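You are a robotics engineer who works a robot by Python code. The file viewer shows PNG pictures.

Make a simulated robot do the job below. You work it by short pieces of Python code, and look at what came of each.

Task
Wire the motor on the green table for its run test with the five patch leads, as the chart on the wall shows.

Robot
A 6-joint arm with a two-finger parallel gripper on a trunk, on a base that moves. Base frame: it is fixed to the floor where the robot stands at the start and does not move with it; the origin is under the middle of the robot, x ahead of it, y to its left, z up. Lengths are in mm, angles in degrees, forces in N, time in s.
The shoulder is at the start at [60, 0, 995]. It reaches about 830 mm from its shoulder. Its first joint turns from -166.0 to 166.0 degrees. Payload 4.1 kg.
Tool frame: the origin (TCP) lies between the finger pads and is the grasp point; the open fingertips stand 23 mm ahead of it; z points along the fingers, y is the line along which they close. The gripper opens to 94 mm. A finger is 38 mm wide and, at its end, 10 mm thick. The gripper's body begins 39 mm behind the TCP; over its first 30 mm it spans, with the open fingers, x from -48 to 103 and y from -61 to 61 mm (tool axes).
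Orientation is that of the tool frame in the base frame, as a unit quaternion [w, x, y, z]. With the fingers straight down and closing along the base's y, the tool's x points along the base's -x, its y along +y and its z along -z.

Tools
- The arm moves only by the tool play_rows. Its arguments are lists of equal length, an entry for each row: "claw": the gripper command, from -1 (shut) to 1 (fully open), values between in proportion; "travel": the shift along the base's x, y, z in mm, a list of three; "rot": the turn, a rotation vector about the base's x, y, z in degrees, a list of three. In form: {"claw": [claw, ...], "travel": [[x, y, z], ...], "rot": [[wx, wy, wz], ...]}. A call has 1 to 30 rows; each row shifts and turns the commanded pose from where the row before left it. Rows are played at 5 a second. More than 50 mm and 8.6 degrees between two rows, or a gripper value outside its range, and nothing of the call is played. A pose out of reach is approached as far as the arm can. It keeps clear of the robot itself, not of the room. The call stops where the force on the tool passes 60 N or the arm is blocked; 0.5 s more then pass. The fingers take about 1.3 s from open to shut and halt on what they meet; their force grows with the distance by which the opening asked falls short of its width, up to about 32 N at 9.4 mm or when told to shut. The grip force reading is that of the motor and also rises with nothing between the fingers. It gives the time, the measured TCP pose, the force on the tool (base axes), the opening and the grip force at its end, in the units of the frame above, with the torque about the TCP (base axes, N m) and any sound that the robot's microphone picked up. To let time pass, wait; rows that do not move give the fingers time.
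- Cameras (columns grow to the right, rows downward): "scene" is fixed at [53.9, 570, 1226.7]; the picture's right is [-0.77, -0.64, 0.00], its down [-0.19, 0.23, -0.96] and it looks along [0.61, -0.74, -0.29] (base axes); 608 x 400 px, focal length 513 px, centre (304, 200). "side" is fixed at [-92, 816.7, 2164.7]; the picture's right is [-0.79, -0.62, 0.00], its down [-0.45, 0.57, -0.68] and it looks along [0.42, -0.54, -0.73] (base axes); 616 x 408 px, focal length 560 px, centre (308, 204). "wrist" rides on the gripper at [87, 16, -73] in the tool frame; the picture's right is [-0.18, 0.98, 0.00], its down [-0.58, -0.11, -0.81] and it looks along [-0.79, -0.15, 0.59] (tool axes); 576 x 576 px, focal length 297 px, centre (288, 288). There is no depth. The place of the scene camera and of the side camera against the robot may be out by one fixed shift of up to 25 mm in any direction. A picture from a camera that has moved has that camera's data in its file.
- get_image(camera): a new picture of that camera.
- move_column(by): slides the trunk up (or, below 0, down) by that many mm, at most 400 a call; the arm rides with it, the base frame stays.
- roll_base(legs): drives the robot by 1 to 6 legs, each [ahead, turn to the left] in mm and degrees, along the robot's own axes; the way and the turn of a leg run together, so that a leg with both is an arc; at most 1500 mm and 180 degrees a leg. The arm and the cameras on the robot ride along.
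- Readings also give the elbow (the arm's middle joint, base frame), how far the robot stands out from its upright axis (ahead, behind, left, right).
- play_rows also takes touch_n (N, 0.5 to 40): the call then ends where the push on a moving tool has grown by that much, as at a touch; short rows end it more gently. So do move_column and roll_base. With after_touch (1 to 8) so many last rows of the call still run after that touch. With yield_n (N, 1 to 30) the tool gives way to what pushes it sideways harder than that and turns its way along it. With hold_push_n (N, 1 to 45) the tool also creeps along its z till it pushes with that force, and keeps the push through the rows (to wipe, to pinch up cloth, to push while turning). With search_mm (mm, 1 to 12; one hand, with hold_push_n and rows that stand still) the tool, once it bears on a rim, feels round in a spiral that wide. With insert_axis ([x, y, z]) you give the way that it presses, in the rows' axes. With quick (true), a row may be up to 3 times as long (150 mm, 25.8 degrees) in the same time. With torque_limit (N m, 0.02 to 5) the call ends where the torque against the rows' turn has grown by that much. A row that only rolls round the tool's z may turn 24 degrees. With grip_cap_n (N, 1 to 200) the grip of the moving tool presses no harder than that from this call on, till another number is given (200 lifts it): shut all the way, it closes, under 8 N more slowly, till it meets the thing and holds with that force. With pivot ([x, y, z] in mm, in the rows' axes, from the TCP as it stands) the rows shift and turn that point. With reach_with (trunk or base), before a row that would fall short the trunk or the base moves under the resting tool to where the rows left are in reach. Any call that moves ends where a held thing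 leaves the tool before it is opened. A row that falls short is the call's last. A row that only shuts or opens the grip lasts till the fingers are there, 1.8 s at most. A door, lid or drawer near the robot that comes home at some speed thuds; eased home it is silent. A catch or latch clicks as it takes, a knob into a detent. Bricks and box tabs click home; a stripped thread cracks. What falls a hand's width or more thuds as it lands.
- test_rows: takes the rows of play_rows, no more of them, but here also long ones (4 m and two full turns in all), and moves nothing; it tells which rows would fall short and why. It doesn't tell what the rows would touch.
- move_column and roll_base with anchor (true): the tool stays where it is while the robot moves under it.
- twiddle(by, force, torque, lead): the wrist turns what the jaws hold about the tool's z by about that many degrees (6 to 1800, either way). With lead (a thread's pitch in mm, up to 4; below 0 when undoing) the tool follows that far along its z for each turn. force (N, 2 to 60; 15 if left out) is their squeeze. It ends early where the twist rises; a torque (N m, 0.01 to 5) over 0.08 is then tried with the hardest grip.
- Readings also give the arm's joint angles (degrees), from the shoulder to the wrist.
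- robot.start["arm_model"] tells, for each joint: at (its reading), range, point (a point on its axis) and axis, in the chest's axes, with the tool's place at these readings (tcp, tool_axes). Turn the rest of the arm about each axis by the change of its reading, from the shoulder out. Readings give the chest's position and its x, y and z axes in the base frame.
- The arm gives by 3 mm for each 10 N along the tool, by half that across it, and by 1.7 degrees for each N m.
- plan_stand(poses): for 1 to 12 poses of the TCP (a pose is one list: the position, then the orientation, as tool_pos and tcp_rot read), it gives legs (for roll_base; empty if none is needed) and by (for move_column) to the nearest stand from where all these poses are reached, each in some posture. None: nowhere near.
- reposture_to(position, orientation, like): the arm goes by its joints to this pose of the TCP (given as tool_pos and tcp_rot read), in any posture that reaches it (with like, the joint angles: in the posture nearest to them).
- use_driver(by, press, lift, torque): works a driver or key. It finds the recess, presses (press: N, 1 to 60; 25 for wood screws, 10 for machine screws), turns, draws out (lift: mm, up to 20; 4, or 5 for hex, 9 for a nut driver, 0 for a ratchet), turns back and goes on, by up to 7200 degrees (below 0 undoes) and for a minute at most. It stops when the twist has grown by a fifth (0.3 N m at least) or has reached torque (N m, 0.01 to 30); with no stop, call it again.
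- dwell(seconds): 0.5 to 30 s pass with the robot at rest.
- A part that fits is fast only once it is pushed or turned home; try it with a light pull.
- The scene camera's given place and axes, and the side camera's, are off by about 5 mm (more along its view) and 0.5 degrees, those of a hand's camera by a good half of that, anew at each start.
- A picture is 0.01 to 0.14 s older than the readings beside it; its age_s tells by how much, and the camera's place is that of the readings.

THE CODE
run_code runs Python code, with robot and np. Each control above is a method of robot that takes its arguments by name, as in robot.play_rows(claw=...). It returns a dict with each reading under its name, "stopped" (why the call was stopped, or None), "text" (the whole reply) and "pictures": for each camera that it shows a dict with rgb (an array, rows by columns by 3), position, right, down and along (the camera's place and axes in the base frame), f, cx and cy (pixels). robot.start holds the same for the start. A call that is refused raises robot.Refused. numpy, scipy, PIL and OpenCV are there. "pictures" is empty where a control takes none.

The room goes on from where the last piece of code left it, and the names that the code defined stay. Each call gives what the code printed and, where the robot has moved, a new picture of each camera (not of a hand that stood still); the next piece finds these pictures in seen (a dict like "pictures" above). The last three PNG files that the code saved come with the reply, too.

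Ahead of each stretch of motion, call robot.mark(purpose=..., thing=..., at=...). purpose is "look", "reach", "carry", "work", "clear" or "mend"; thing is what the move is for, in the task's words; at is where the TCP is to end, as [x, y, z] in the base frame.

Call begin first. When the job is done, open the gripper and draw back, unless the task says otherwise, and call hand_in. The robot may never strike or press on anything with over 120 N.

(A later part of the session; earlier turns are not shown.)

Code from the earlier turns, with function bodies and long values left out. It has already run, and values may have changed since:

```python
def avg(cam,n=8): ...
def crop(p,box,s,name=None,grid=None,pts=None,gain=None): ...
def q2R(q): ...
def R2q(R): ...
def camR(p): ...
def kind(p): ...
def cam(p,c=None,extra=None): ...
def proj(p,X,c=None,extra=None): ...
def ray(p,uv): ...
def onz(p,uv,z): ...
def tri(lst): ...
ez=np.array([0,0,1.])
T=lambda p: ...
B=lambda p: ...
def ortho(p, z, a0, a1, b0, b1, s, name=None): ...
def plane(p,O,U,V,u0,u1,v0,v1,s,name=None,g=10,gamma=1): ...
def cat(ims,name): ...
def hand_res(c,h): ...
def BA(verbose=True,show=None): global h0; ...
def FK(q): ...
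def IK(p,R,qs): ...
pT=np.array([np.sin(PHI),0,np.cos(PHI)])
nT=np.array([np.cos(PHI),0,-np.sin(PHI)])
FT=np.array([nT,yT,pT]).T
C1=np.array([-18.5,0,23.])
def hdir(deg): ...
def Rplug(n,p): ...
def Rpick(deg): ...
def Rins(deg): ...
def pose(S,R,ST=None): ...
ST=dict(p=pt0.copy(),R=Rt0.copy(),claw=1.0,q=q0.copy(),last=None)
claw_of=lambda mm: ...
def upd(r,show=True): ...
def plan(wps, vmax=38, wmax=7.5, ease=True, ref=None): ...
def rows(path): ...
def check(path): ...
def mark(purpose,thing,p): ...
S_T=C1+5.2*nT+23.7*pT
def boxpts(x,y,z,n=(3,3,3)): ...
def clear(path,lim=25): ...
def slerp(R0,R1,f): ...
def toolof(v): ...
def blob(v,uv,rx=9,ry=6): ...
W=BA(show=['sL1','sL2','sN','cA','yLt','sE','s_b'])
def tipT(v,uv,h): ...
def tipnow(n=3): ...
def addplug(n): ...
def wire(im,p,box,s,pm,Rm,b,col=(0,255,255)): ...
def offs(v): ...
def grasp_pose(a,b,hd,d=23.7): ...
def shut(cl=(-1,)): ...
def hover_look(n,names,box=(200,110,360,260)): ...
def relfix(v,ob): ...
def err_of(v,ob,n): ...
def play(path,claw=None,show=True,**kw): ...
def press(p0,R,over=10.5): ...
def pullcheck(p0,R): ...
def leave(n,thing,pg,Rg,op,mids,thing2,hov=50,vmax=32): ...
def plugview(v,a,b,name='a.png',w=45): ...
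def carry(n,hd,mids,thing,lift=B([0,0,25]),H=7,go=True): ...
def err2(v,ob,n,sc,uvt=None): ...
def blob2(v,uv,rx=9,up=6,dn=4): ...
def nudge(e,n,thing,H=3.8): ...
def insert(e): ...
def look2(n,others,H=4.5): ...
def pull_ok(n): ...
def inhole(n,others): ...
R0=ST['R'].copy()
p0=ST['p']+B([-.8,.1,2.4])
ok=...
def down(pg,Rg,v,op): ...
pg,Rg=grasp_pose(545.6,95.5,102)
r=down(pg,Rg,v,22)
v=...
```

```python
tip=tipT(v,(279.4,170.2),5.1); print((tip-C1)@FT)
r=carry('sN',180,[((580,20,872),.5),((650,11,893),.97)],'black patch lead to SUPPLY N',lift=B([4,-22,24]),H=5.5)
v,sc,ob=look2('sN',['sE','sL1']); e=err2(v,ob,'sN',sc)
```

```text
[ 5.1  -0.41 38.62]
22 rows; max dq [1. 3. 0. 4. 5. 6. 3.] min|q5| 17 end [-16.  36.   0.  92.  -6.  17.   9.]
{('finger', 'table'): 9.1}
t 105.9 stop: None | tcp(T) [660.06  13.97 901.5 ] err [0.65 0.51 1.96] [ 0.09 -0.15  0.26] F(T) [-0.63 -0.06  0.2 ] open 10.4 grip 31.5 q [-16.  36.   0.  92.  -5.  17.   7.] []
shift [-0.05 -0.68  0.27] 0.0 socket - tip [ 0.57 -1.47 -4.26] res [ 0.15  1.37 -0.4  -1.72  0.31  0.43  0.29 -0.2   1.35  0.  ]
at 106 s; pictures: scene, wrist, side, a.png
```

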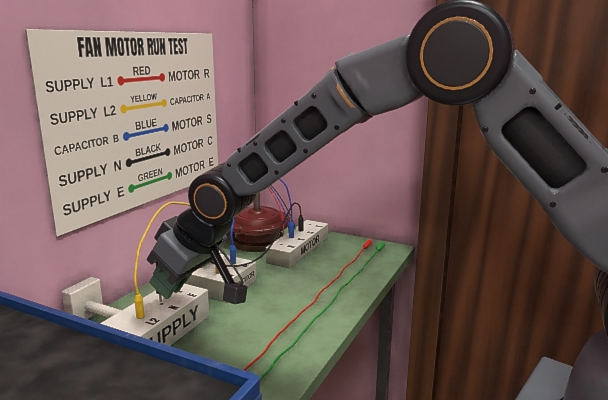

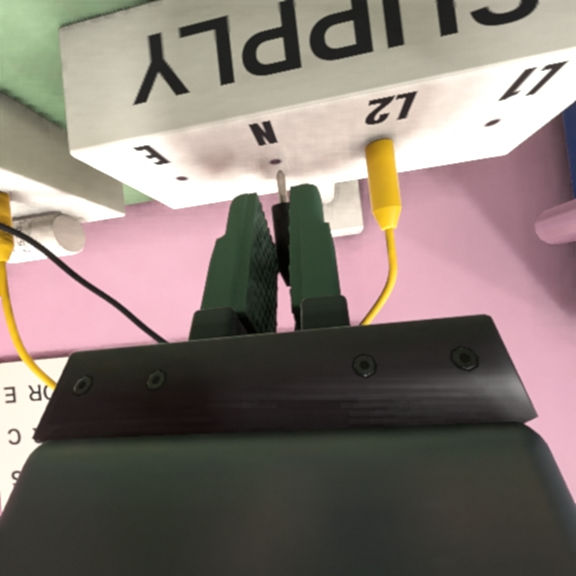

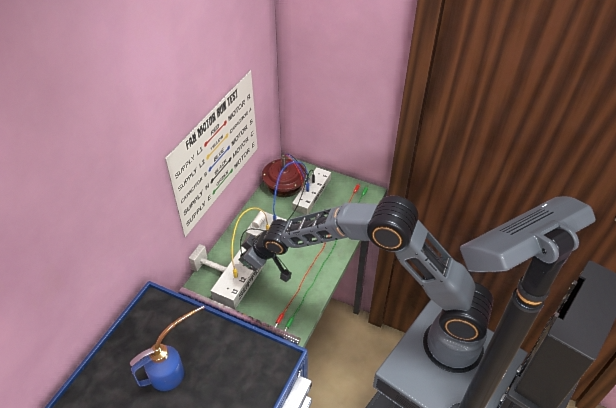

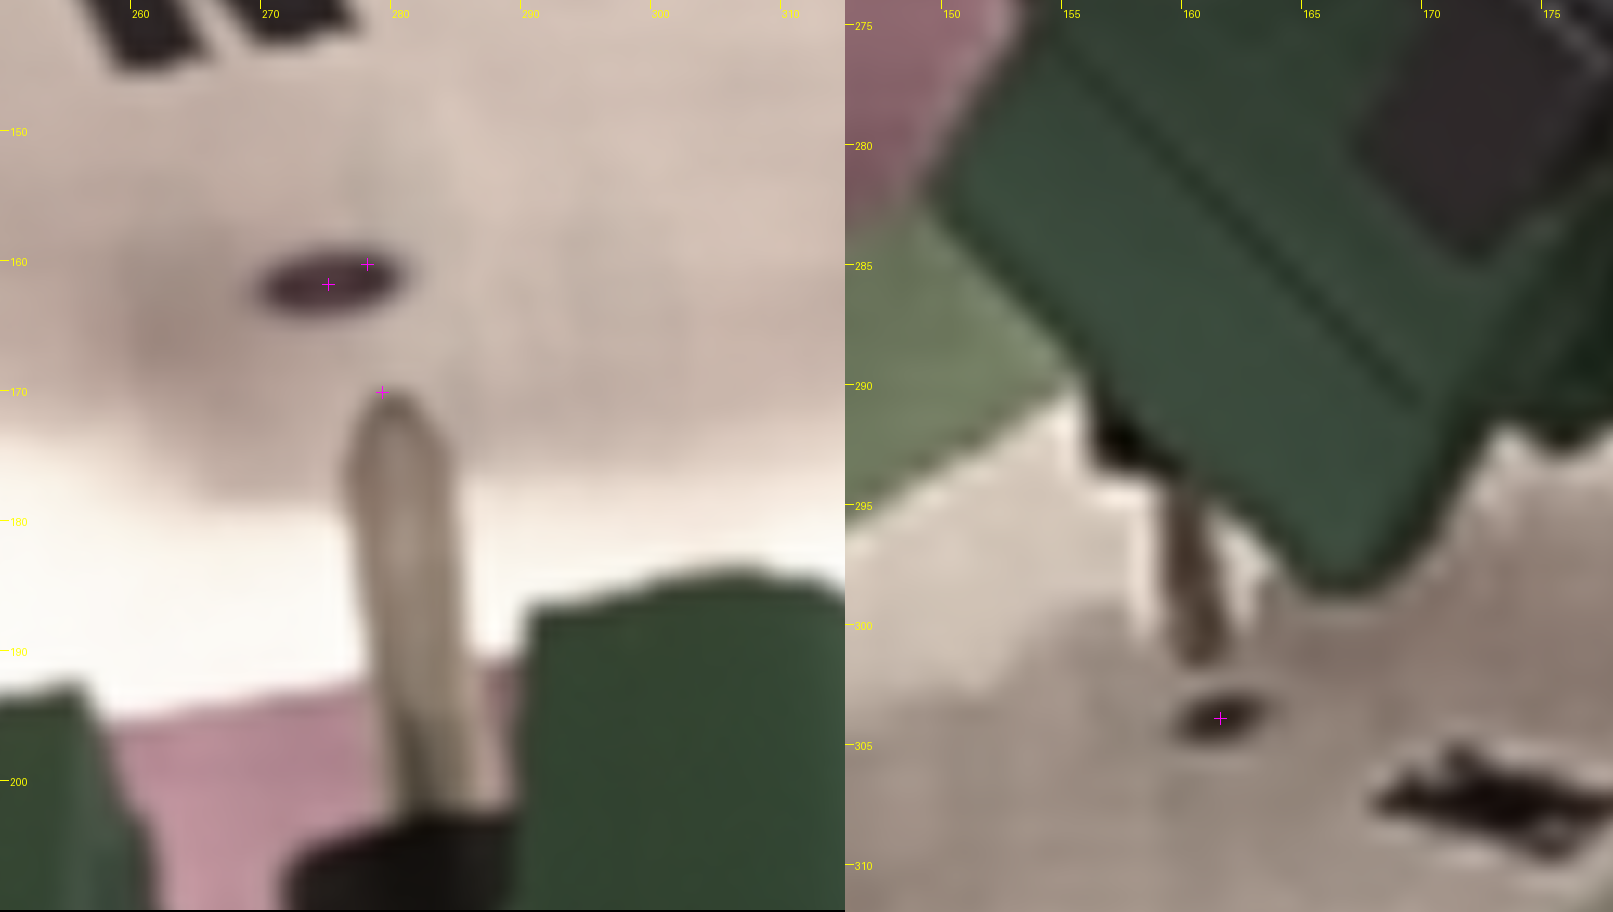

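```python
def insert(e):
    R=ST['R'].copy(); H=-e[2]; p0=ST['p']+np.array([e[0],e[1],0])-H*ez+0.45*(R@nT)
    r=play([(p0+k*ez,R) for k in (1.5,-1,-3.5,-6,-8)],-1,touch_n=12)
    if r['stopped']: print('STOPPED early'); return False,p0,R
    return press(p0,R,11),p0,R
tip=tipT(v,(280.1,169.9),5.1)
e=err2(v,ob,'sN',sc,(160.8,301.8))
mark('work','black patch lead into SUPPLY N',ST['p']+e-15*ez)
ok,p0,R0=insert(e)
if ok: print(pull_ok('sN'))
else: inhole('sN',['sE','sL1'])
```

```text
shift [-0.06 -0.69  0.27] 0.1934969884398754 socket - tip [ 0.38 -1.78 -4.1 ] res [ 0.07  1.37 -0.36 -1.74  0.26  0.42  0.28 -0.2   1.36  0.32  0.36  0.26]
t 107.2 stop: None | tcp(T) [659.68  10.98 890.  ] err [ 0.34 -0.71  2.56] [ 0.13 -0.51  0.26] F(T) [-1.09  1.07  3.7 ] open 10.4 grip 32.0 q [-16.  37.   0.  93.  -5.  15.   7.] []
t 108.5 stop: None | tcp(T) [658.76  10.99 879.6 ] err [ 0.42 -0.7  10.16] [ 0.29 -0.96  0.29] F(T) [ 0.74  0.55 16.9 ] open 10.3 grip 32.1 q [-16.  38.   0.  93.  -6.  13.   8.] [('heard', 'snap')]
snap True tip z 832.998469241347 833.0875754749071
t 109.3 stop: None | tcp(T) [660.56  10.78 879.  ] err [ 1.22 -0.91 -3.44] [0.06 0.11 0.25] F(T) [ 0.99 -1.05 -5.4 ] open 10.4 grip 32.2 q [-16.  38.   0.  92.  -5.  15.   7.] []
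pull -5.4 tip z 833.3955257523795 832.037369816582
True
at 109 s; pictures: scene, wrist, side, b.png
```

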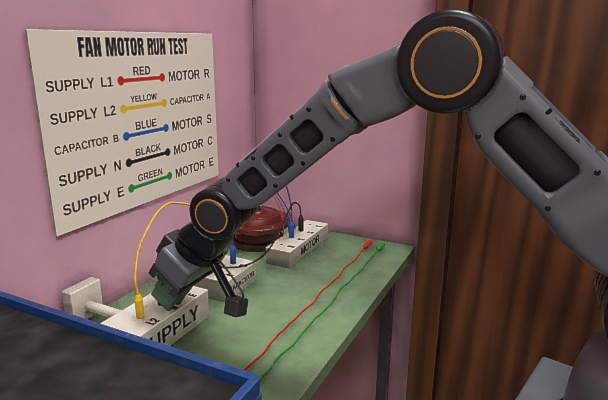

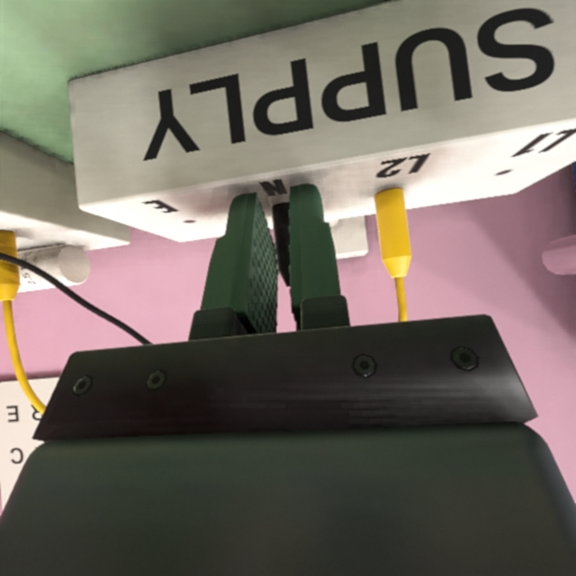

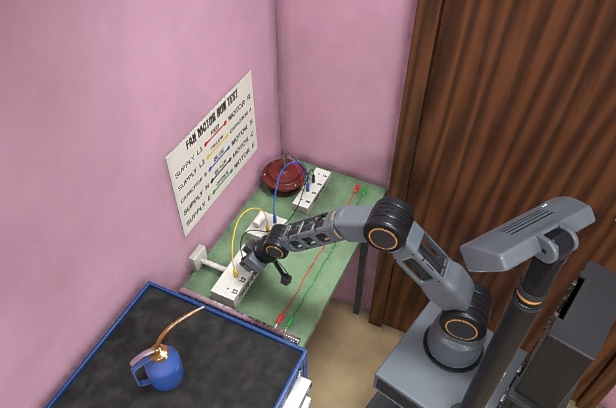

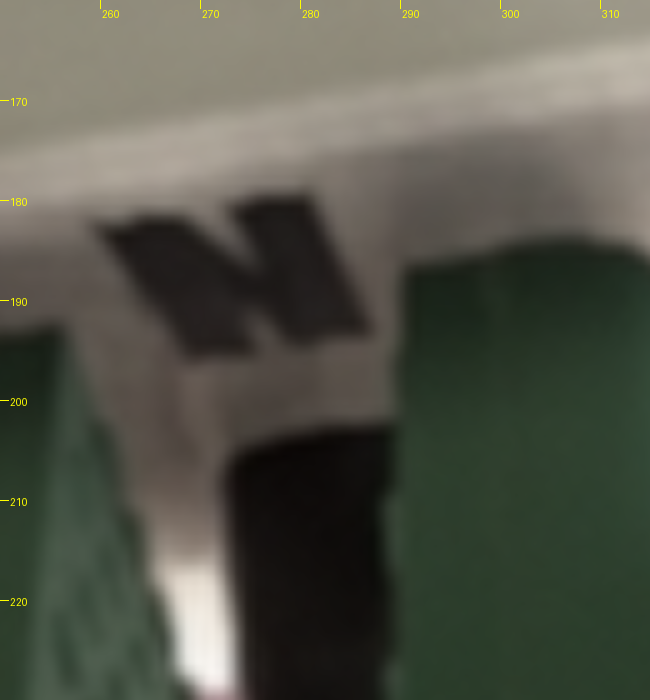

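```python
sc=avg('scene',6); sd=avg('side',6)
pts=[W['mR']+k*ez for k in(0,20,40,60,80)]
crop(sc,(215,165,335,285),9,'a.png',grid=10,pts=[proj(sc,p) for p in pts]); crop(sd,(255,145,335,240),12,'b.png',grid=10,pts=[proj(sd,p) for p in pts])
```

```text
at 109 s; pictures: a.png, b.png
```

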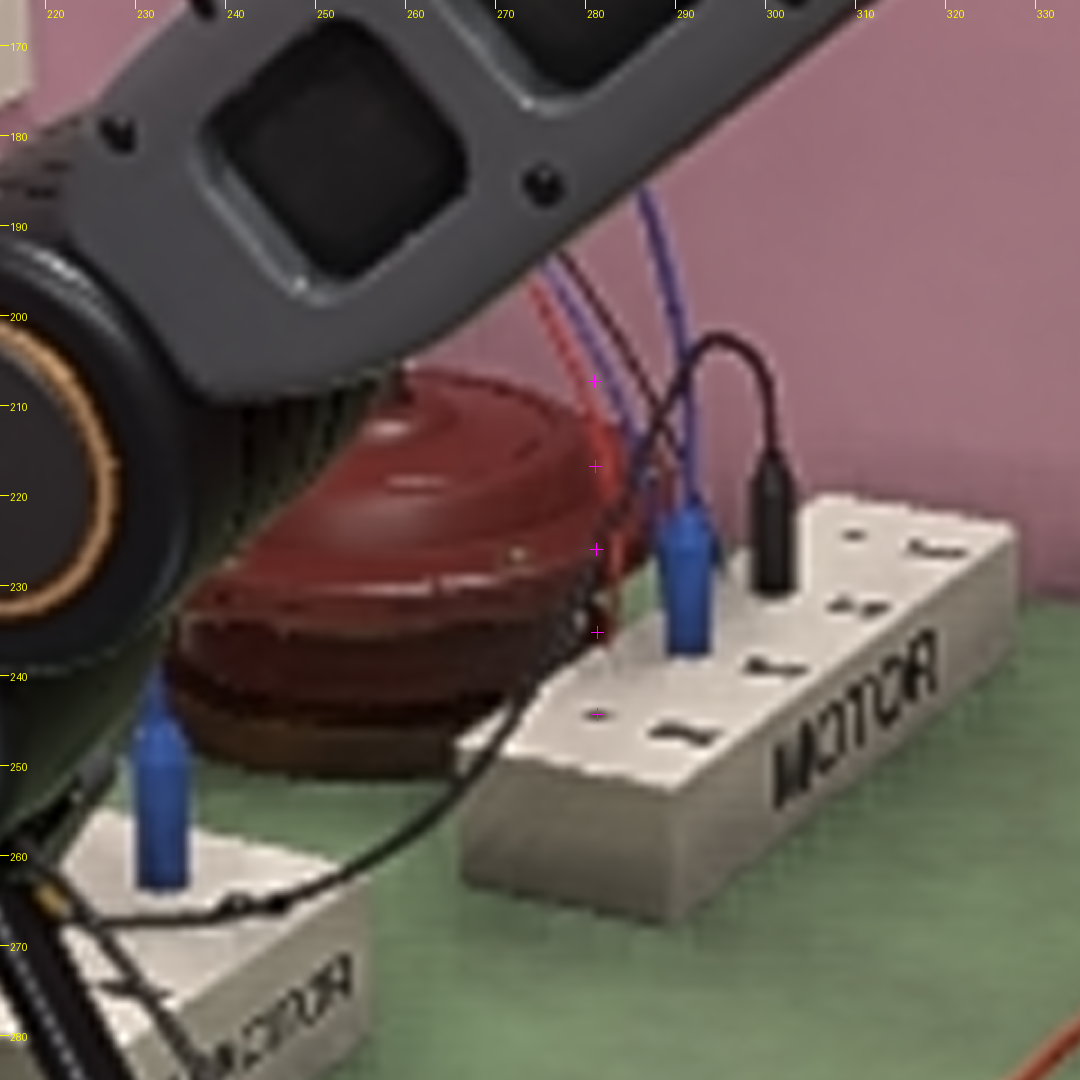

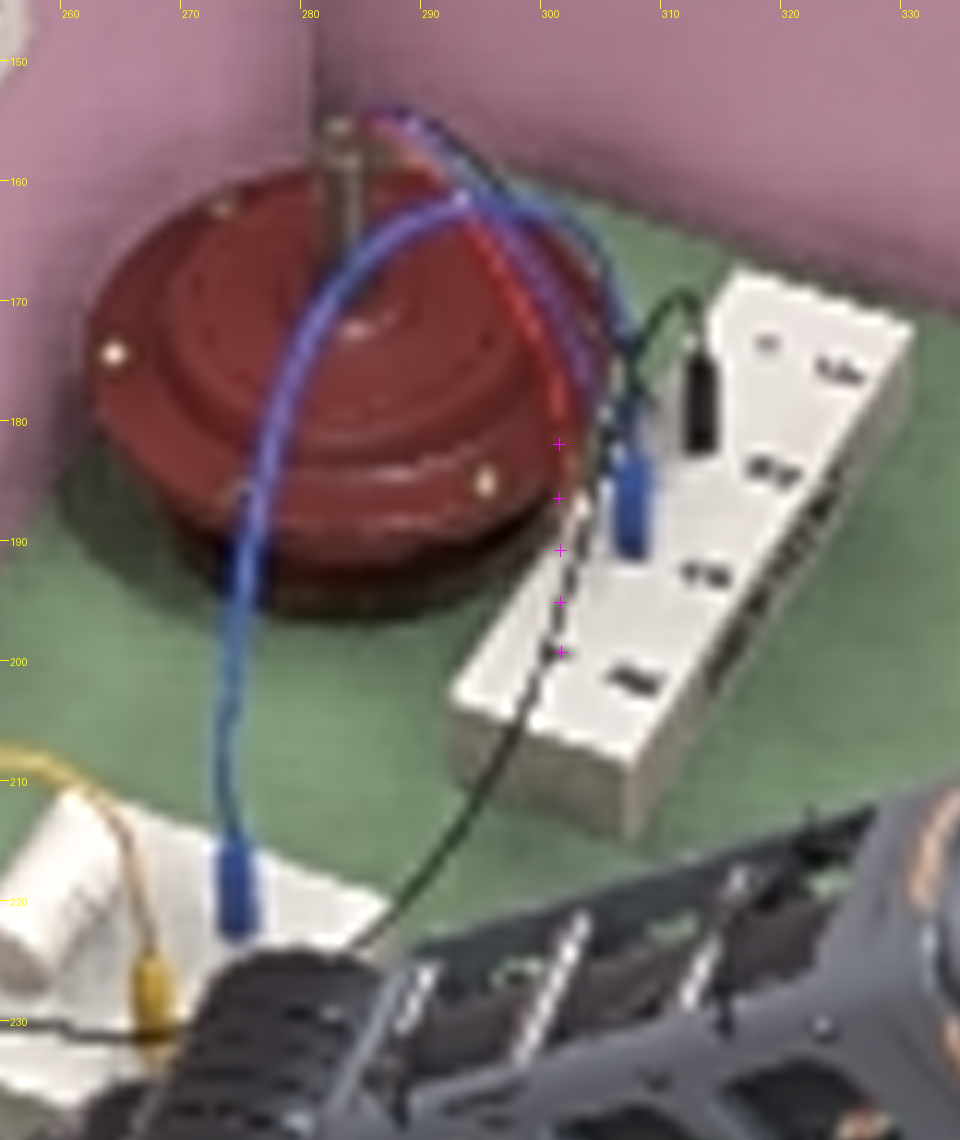

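```python
pg,Rg=grasp_pose(516.7,-481.8,-90)
v=leave('sN','black patch lead, second plug',pg,Rg,21,[((560,-50,940),.1),((520,-300,925),.8)],'red patch lead, first plug',hov=45,vmax=38)
plugview(v,516,-468); print(T(offs(v)))
```

```text
21 rows; max dq [4. 7. 0. 6. 7. 5. 9.] min|q5| 14 end [ 19.  51.   0.  80. -78.  45. -65.]
{('finger', 'plug_sN'): 4.8}
t 110.5 stop: None | tcp(T) [660.8   10.93 879.3 ] err [ 1.46 -0.76 -3.14] [0.12 0.22 0.4 ] F(T) [-0.14  1.16 -0.6 ] open 25.6 grip 0.0 q [-16.  38.   0.  92.  -5.  15.   7.] []
t 115.1 stop: None | tcp(T) [ 517.72 -448.32  871.3 ] err [ 1.02  1.55 -1.65] [ 0.12  0.66 -0.23] F(T) [0.12 0.08 0.5 ] open 20.9 grip 0.0 q [ 19.  51.   0.  80. -77.  46. -66.] []
[ 0.39  1.5  -1.61]
at 115 s; pictures: scene, wrist, side, a.png
```

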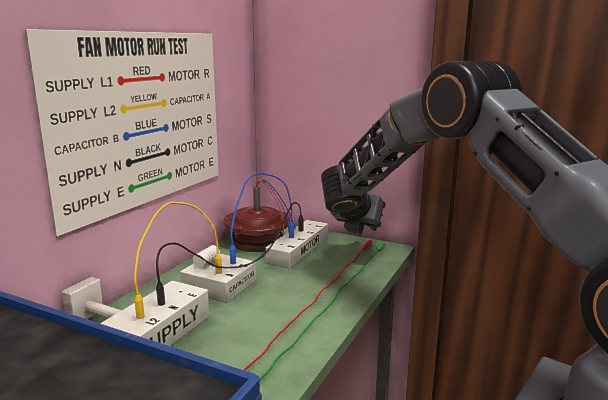

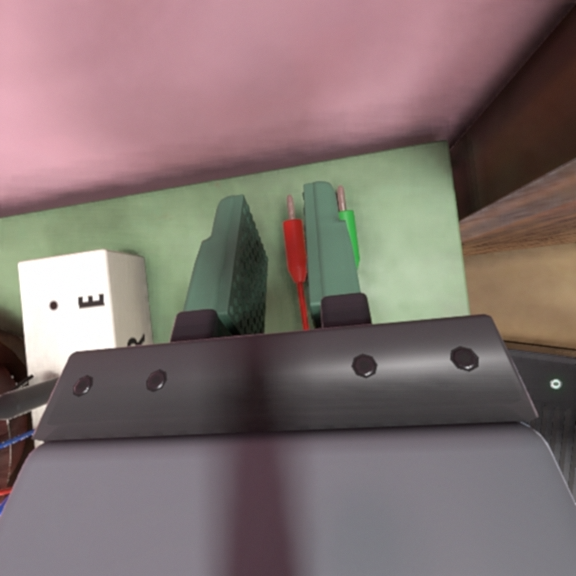

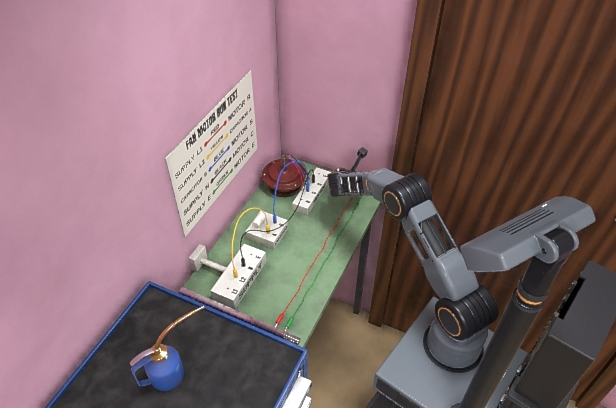

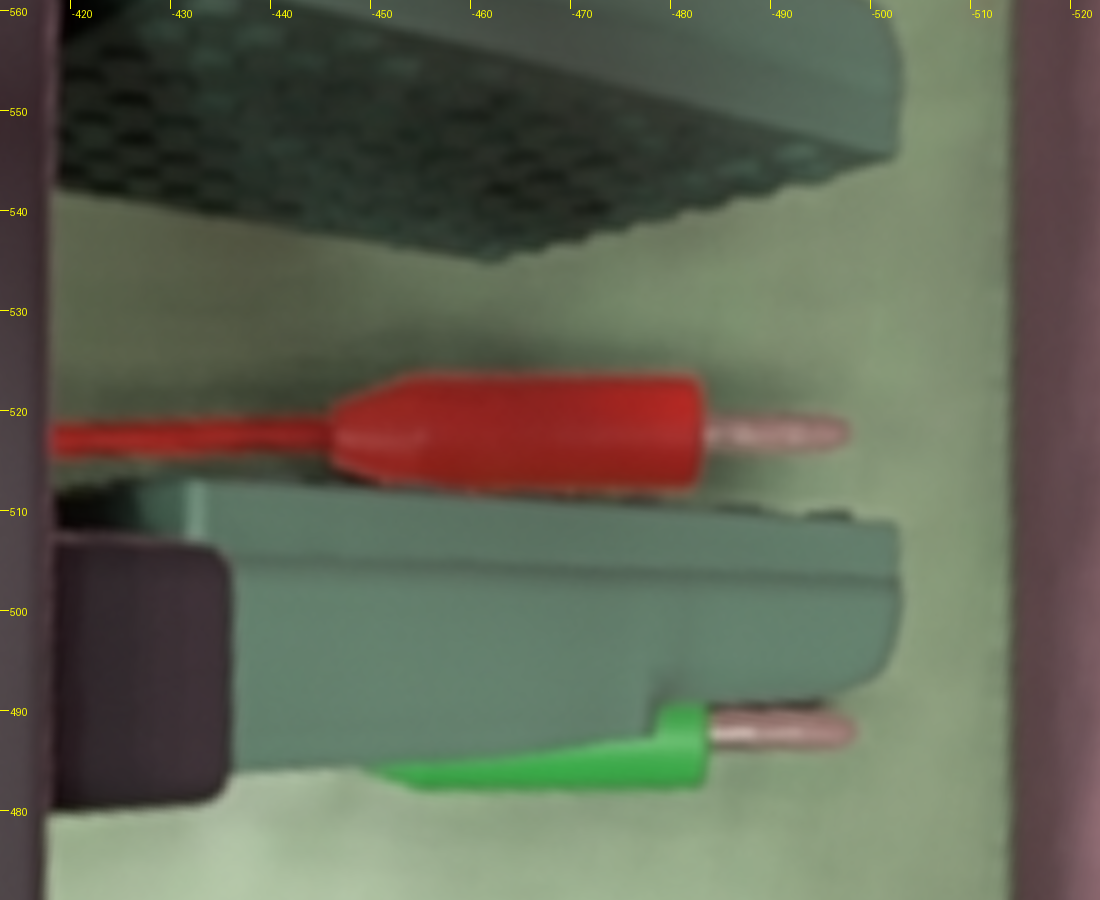

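```python
pg,Rg=grasp_pose(518.8,-482.8,-90)
mark('reach','red patch lead, first plug',pg)
r=down(pg,Rg,v,21)
if not r['stopped'] and r['wrist_force'][2]<7 and (ST['mp']+ST['mR']@C1)[2]<802: v=shut()
```

```text
{('finger', 'table'): 0.8}
t 116.7 stop: None | tcp(T) [ 518.41 -450.22  829.7 ] err [-0.57  1.8   0.54] [ 0.13  0.58 -0.37] F(T) [-0.22 -0.05 -0.2 ] open 20.9 grip 0.1 q [ 20.  56.   0.  78. -80.  45. -61.] []
C1 [ 516.52 -459.59  800.45] [ 518.09 -458.33  801.32]
t 117.5 stop: None | tcp(T) [ 518.47 -450.44  829.7 ] err [-0.52  1.58  0.24] [-0.2   0.26 -0.23] F(T) [ 0.35 -0.28 -0.8 ] open 10.7 grip 31.8 q [ 20.  56.   0.  78. -81.  45. -61.] []
C1 [ 517.88 -459.5   800.58] [ 518.29 -458.74  801.37]
at 118 s; pictures: scene, wrist, side, c.png, a.png
```

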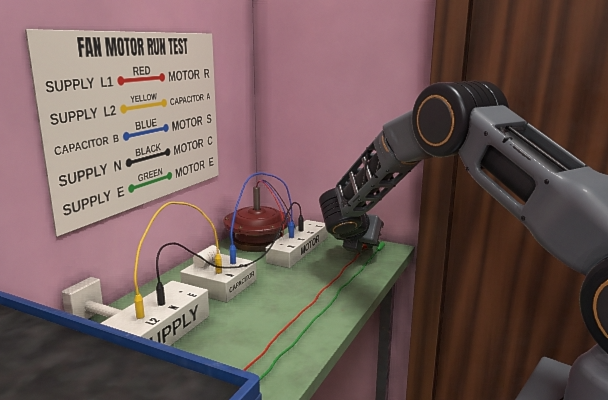

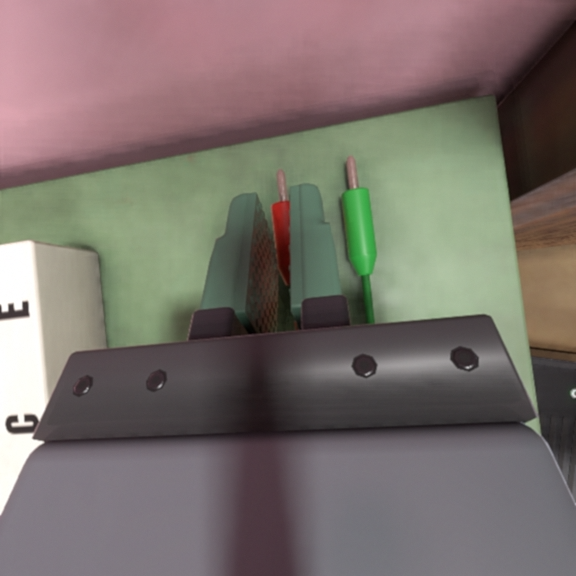

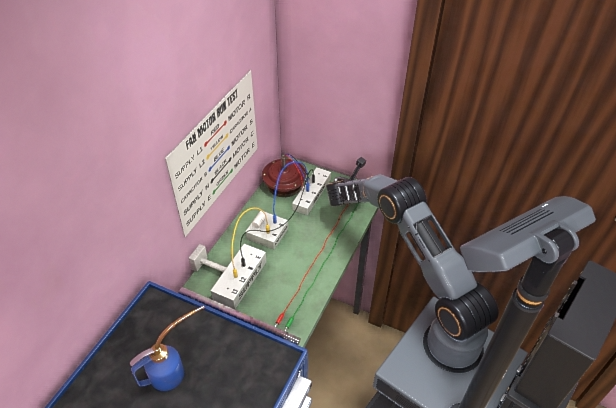

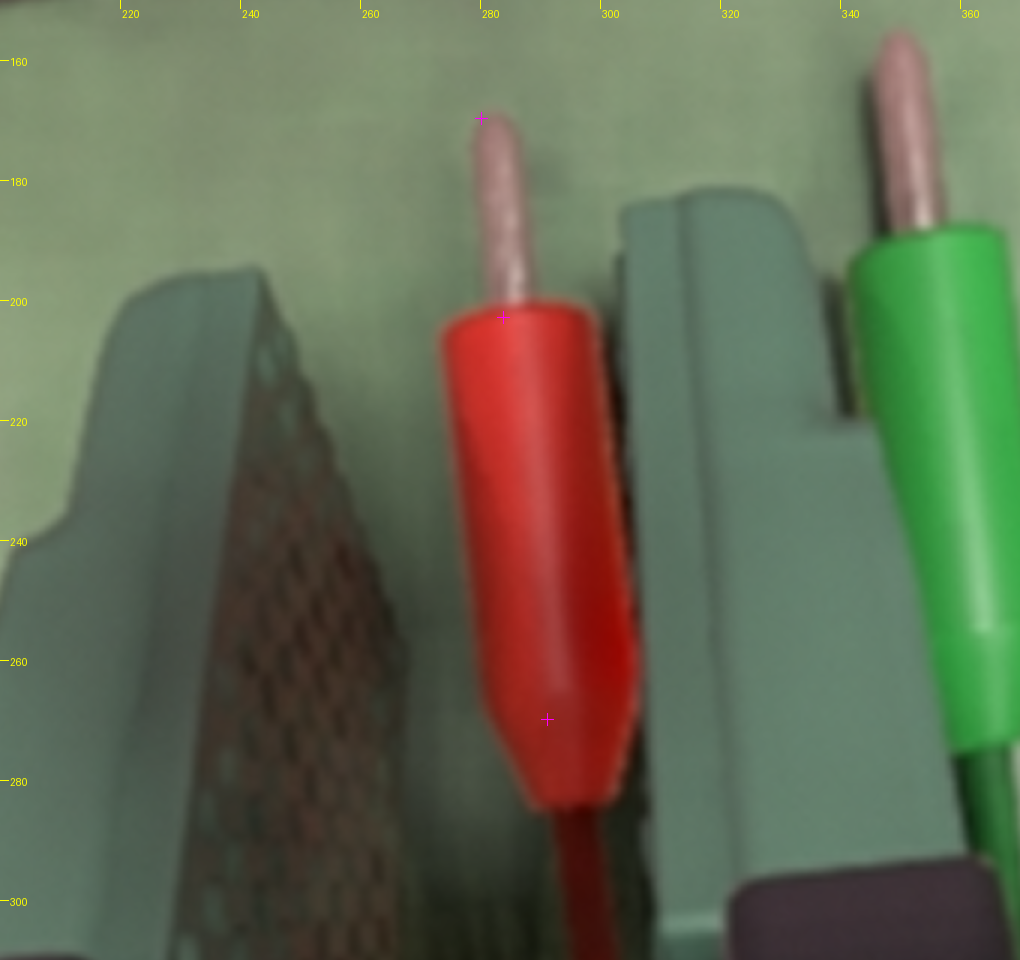

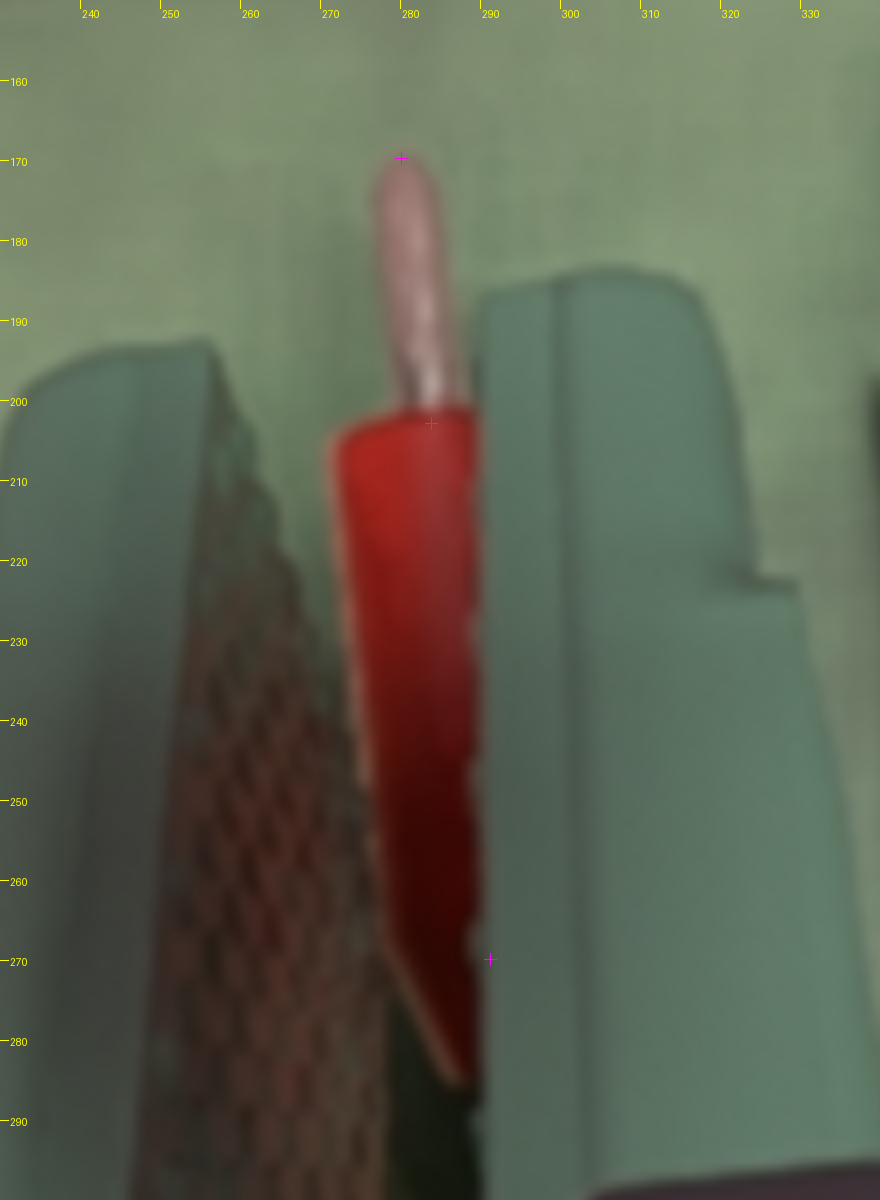

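```python
def carry(n,hd,mids,thing,lift=B([0,0,25]),H=5.5,ups=(14,8,3,0)):
    Ri=Rins(hd); R0=ST['R'].copy(); S0=ST['p']+R0@S_T; o=offs(v)*.5
    wps=[pose(S0+lift,R0)]+[pose(B(m),slerp(R0,Ri,f)) for m,f in mids]+[pose(W[n]-o+(H+ups[0])*ez,Ri,tip)]
    path=plan(wps,vmax=27,wmax=7.6,ref=S_T)
    path+=[pose(W[n]-o+(H+k)*ez,Ri,tip) for k in ups[1:]]
    check(path); clear(path,15)
    mark('carry',thing,pose(W[n],Ri)[0]); return play(path,-1)
tip=tipT(v,(280,169),4.7); print((tip-C1)@FT)
r=carry('mR',176,[((555,-380,868),.55),((603,-320,864),.96),((630,-313,858),1)],'red patch lead to MOTOR R',lift=B([2,18,24]),H=4.5,ups=(3,1.2,0))
v,sc,ob=look2('mR',['mE']); e=err2(v,ob,'mR',sc)
crop(sc,(130,150,420,400),4,'b.png')
```

```text
[ 4.7  -0.14 39.28]
22 rows; max dq [1. 3. 0. 5. 9. 3. 4.] min|q5| 28 end [ 19.  46.   0.  77.  33.  29. -53.]
{('finger', 'table'): 13.2}
t 122.1 stop: None | tcp(T) [ 631.26 -311.71  886.9 ] err [ 2.26 -0.09 -0.02] [ 0.11 -0.01  0.28] F(T) [-0.24 -0.15  0.6 ] open 10.7 grip 31.4 q [ 19.  46.   0.  76.  33.  30. -53.] []
shift [-0.07 -0.42 -0.46] 0.0 socket - tip [-1.37 -0.29 -4.68] res [-0.32 -0.7   0.33  0.61  0.8  -0.48 -0.32  0.  ]
at 122 s; pictures: scene, wrist, side, a.png, b.png
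```

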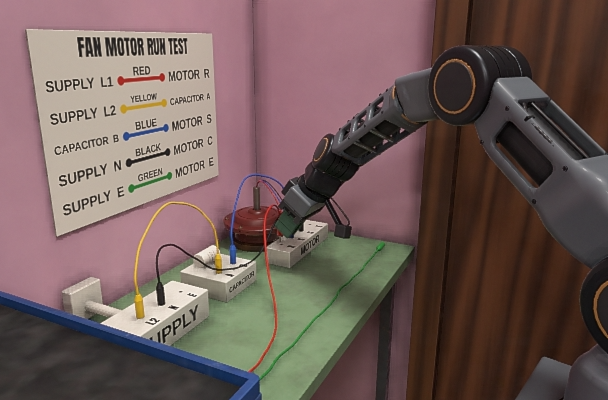

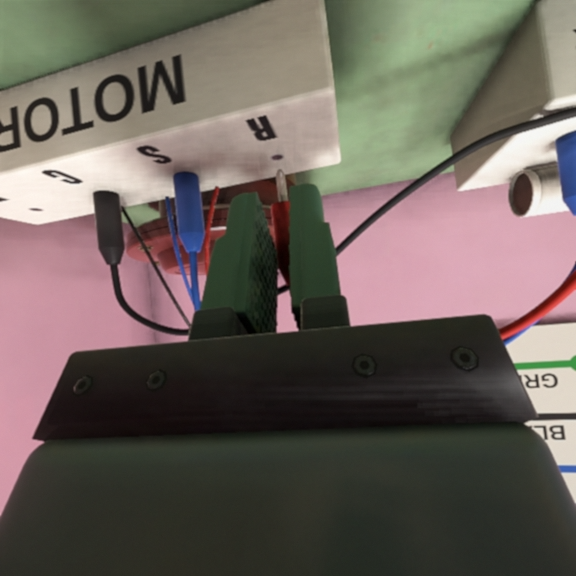

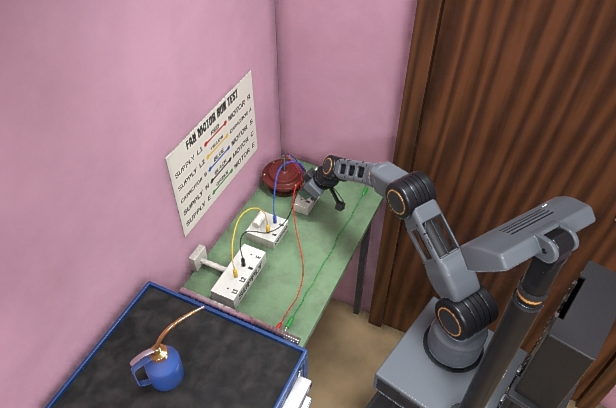

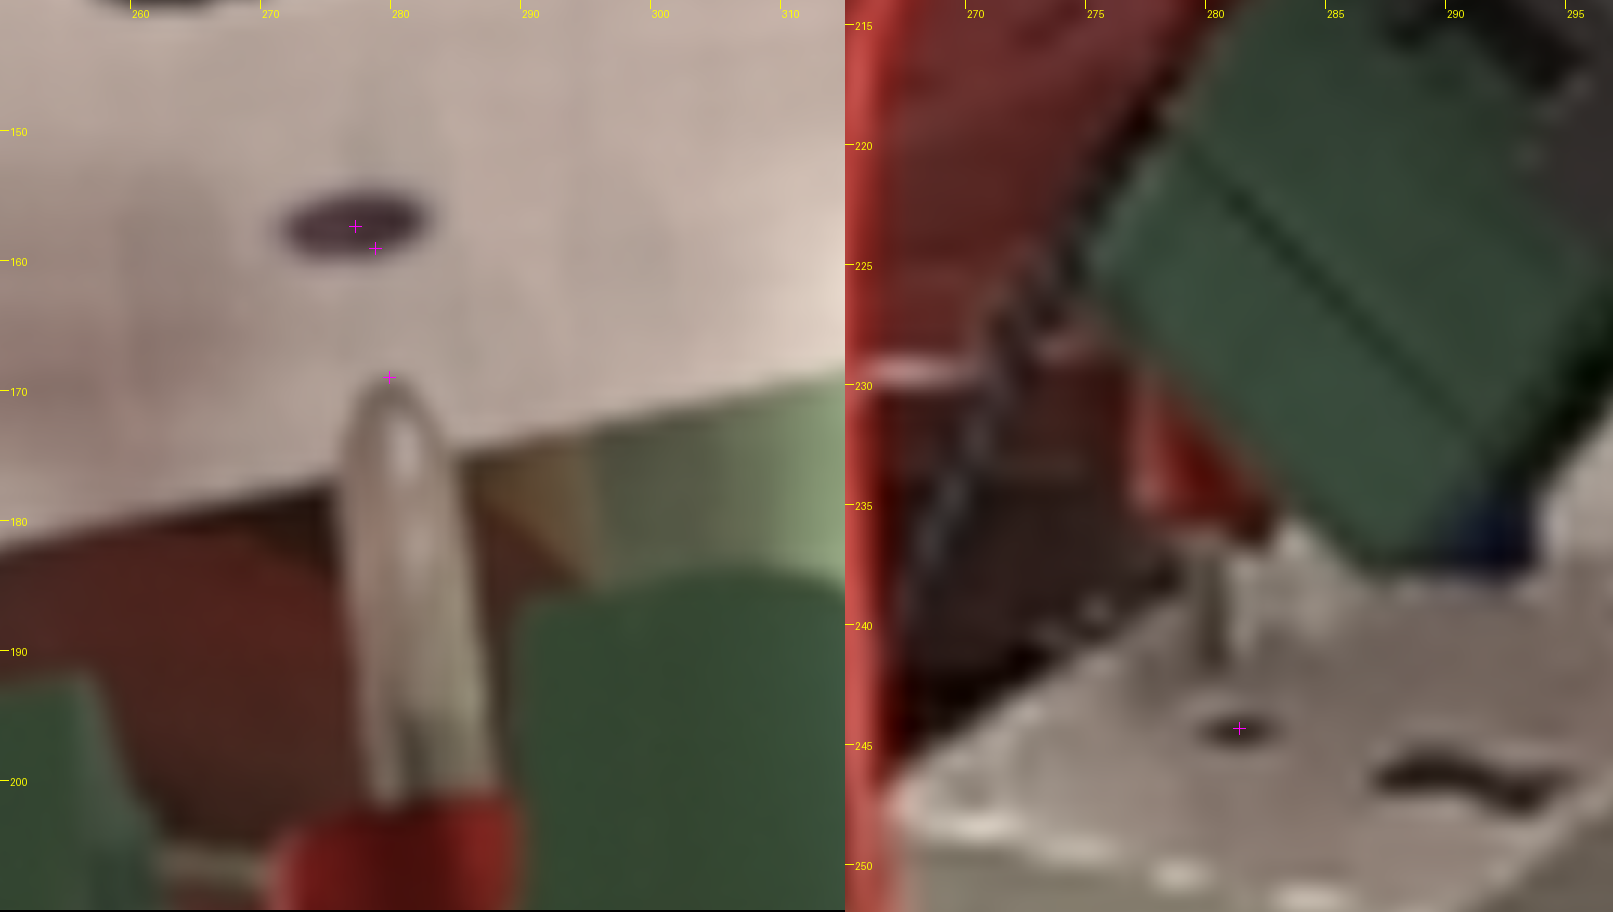

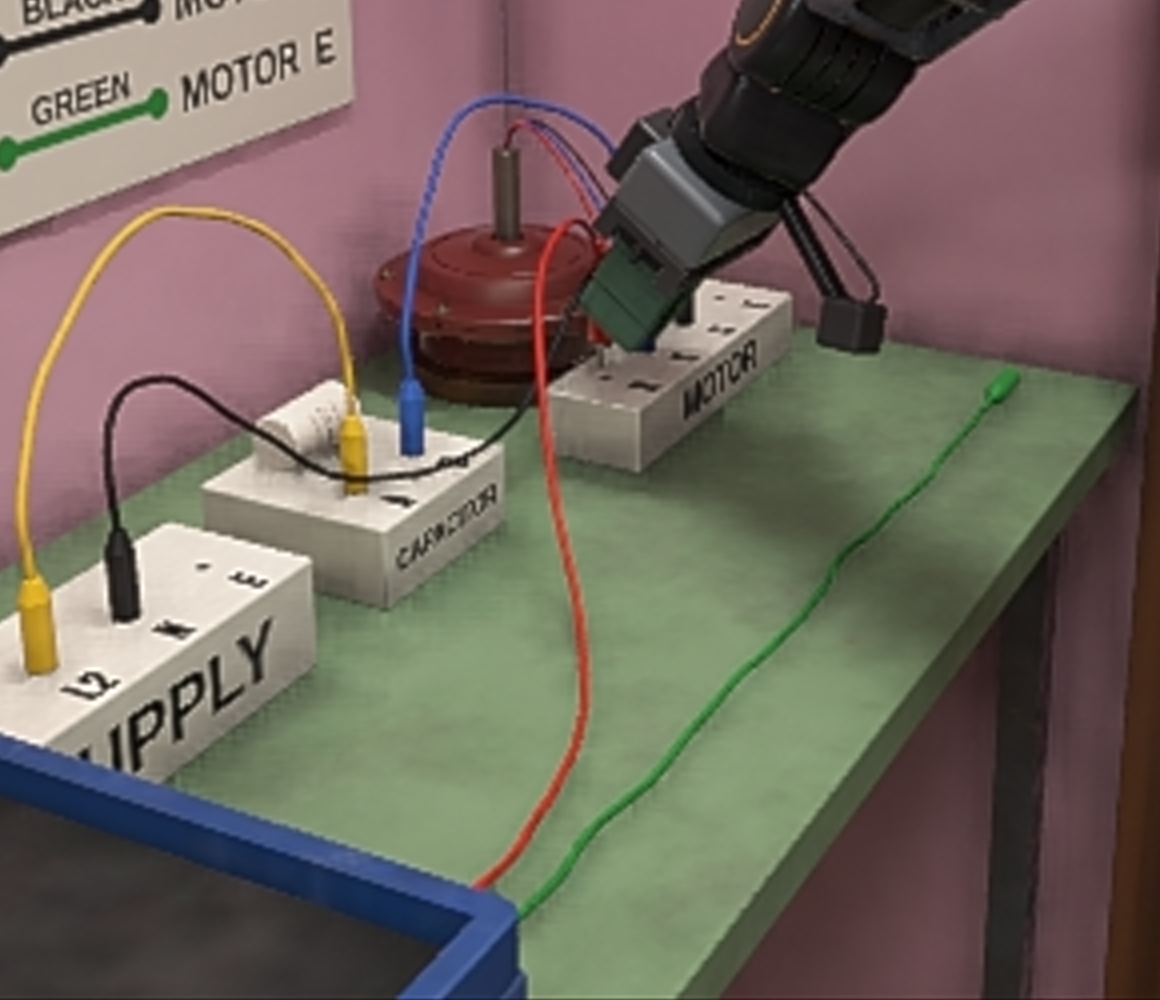

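```python
e=err2(v,ob,'mR',sc,(280.35,242.2))
mark('work','red patch lead into MOTOR R',ST['p']+e-15*ez)
ok,p0,R0=insert(e)
if ok: print(pull_ok('mR'))
else: inhole('mR',['mE'])
sd=avg('side',4); ortho(sd,805.2,440,640,-60,190,4,'c.png')
```

```text
shift [-0.1  -0.41 -0.44] 0.4215507395907027 socket - tip [-1.79 -0.21 -4.49] res [-0.51 -0.67  0.37  0.58  0.76 -0.48 -0.3   0.7   0.87  0.09]
t 123.5 stop: None | tcp(T) [ 627.42 -311.04  876.8 ] err [0.65 0.76 2.37] [ 0.08 -0.41  0.51] F(T) [0.81 2.18 5.  ] open 10.7 grip 32.2 q [ 19.  47.   0.  78.  36.  28. -56.] []
t 124.9 stop: None | tcp(T) [ 627.06 -311.26  865.6 ] err [1.29 0.47 9.17] [ 0.2  -1.09  0.28] F(T) [ 2.98  2.7  13.  ] open 10.7 grip 31.7 q [ 19.  48.   0.  78.  39.  27. -59.] [('heard', 'snap')]
snap True tip z 819.9508244003421 818.5553148477449
t 125.8 stop: None | tcp(T) [ 627.55 -311.79  867.3 ] err [ 0.79  0.02 -2.13] [0.21 0.22 0.32] F(T) [ 1.47 -0.75 -7.2 ] open 10.7 grip 32.4 q [ 19.  48.   0.  77.  35.  28. -56.] []
pull -7.2 tip z 820.7187551058287 819.7132477724881
True
at 126 s; pictures: scene, wrist, side, b.png, c.png
```

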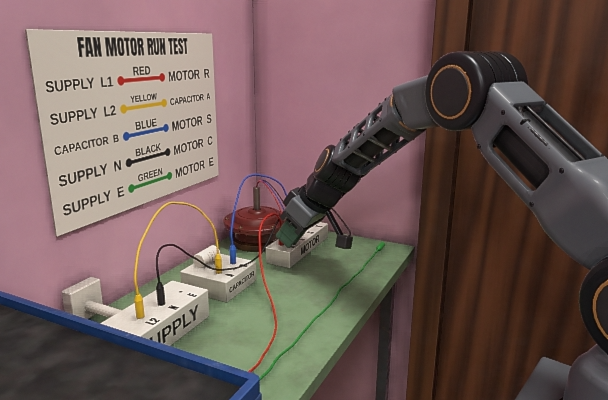

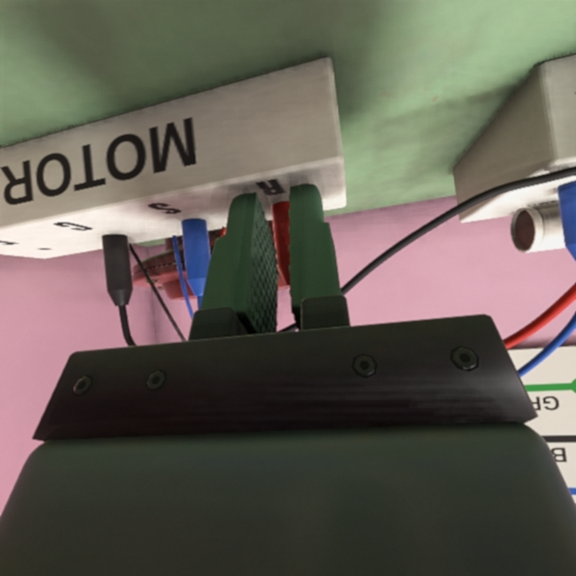

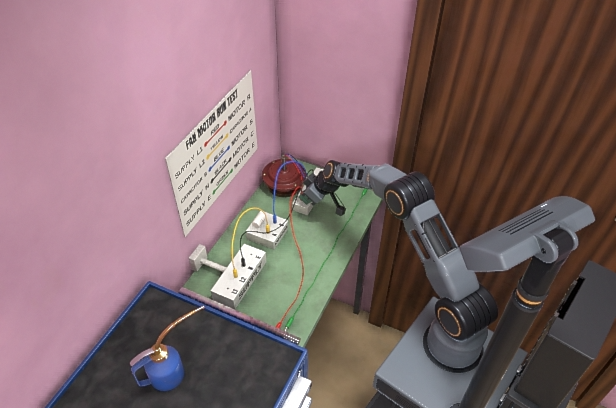

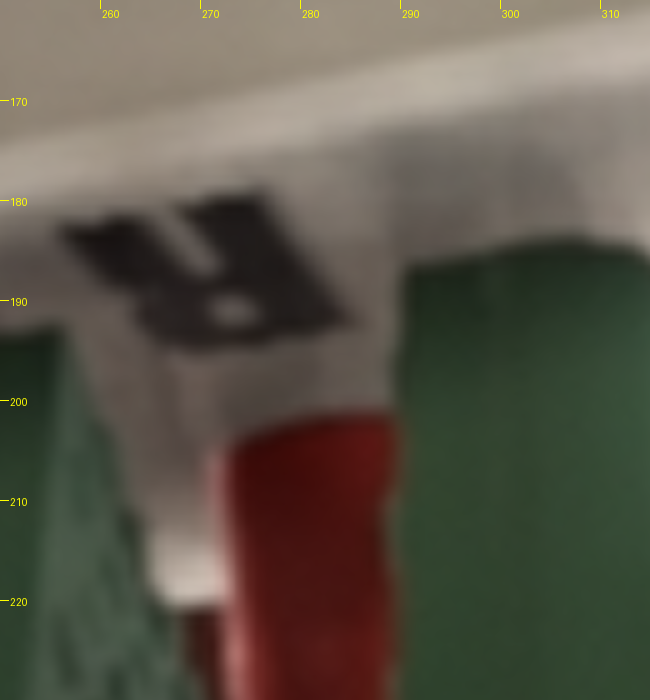

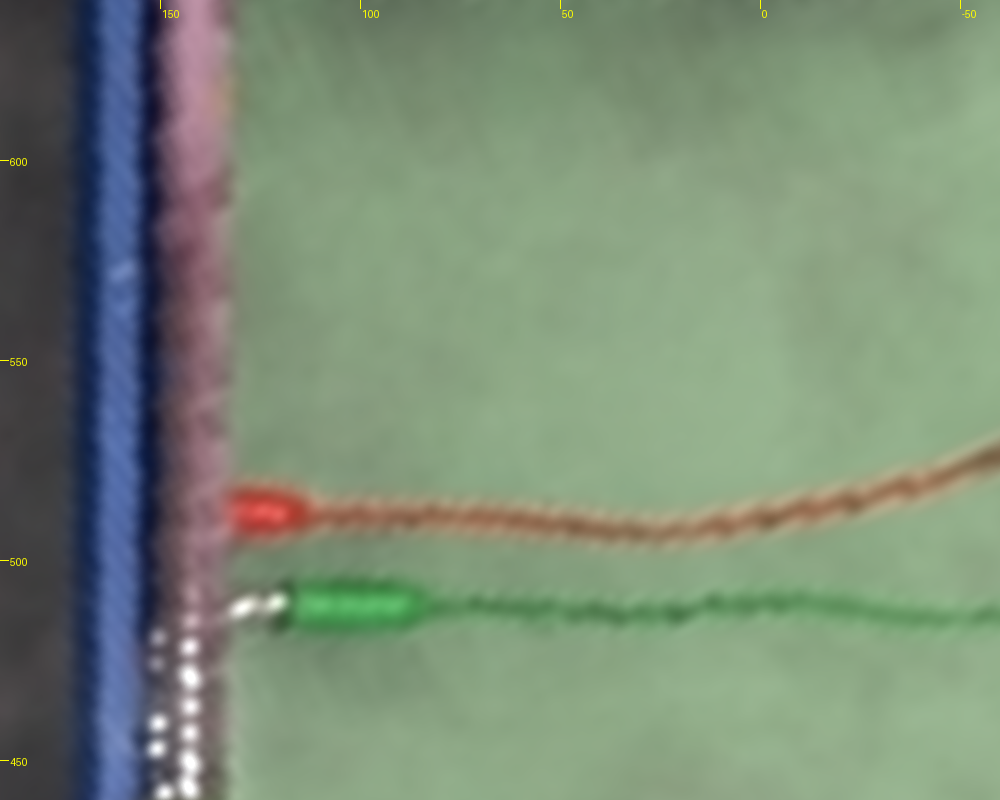

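```python
pg,Rg=grasp_pose(488.5,118,90)
v=leave('mR','red patch lead, first plug',pg,Rg,20,[((545,-270,950),.06),((495,-50,930),.75)],'green patch lead, first plug',hov=45,vmax=38)
plugview(v,495,125); print(T(offs(v)))
```

```text
20 rows; max dq [ 4.  6.  0.  6.  7.  5. 11.] min|q5| 27 end [ -7.  35.   0. 110.  64.  65.  39.]
{('finger', 'plug_mR'): 7.3}
t 127.3 stop: None | tcp(T) [ 627.89 -311.66  867.5 ] err [ 1.12  0.14 -1.93] [0.2  0.36 0.31] F(T) [-0.85 -0.11 -0.2 ] open 25.8 grip 0.1 q [ 19.  48.   0.  77.  35.  28. -55.] []
t 131.8 stop: None | tcp(T) [487.8   84.28 874.5 ] err [-0.7  -1.79  1.55] [ 0.12 -0.19 -0.18] F(T) [ 0.99  0.29 -0.1 ] open 19.9 grip 0.0 q [ -7.  35.   0. 110.  64.  65.  39.] []
[ 0.35 -2.27  0.96]
at 132 s; pictures: scene, wrist, side, a.png
```

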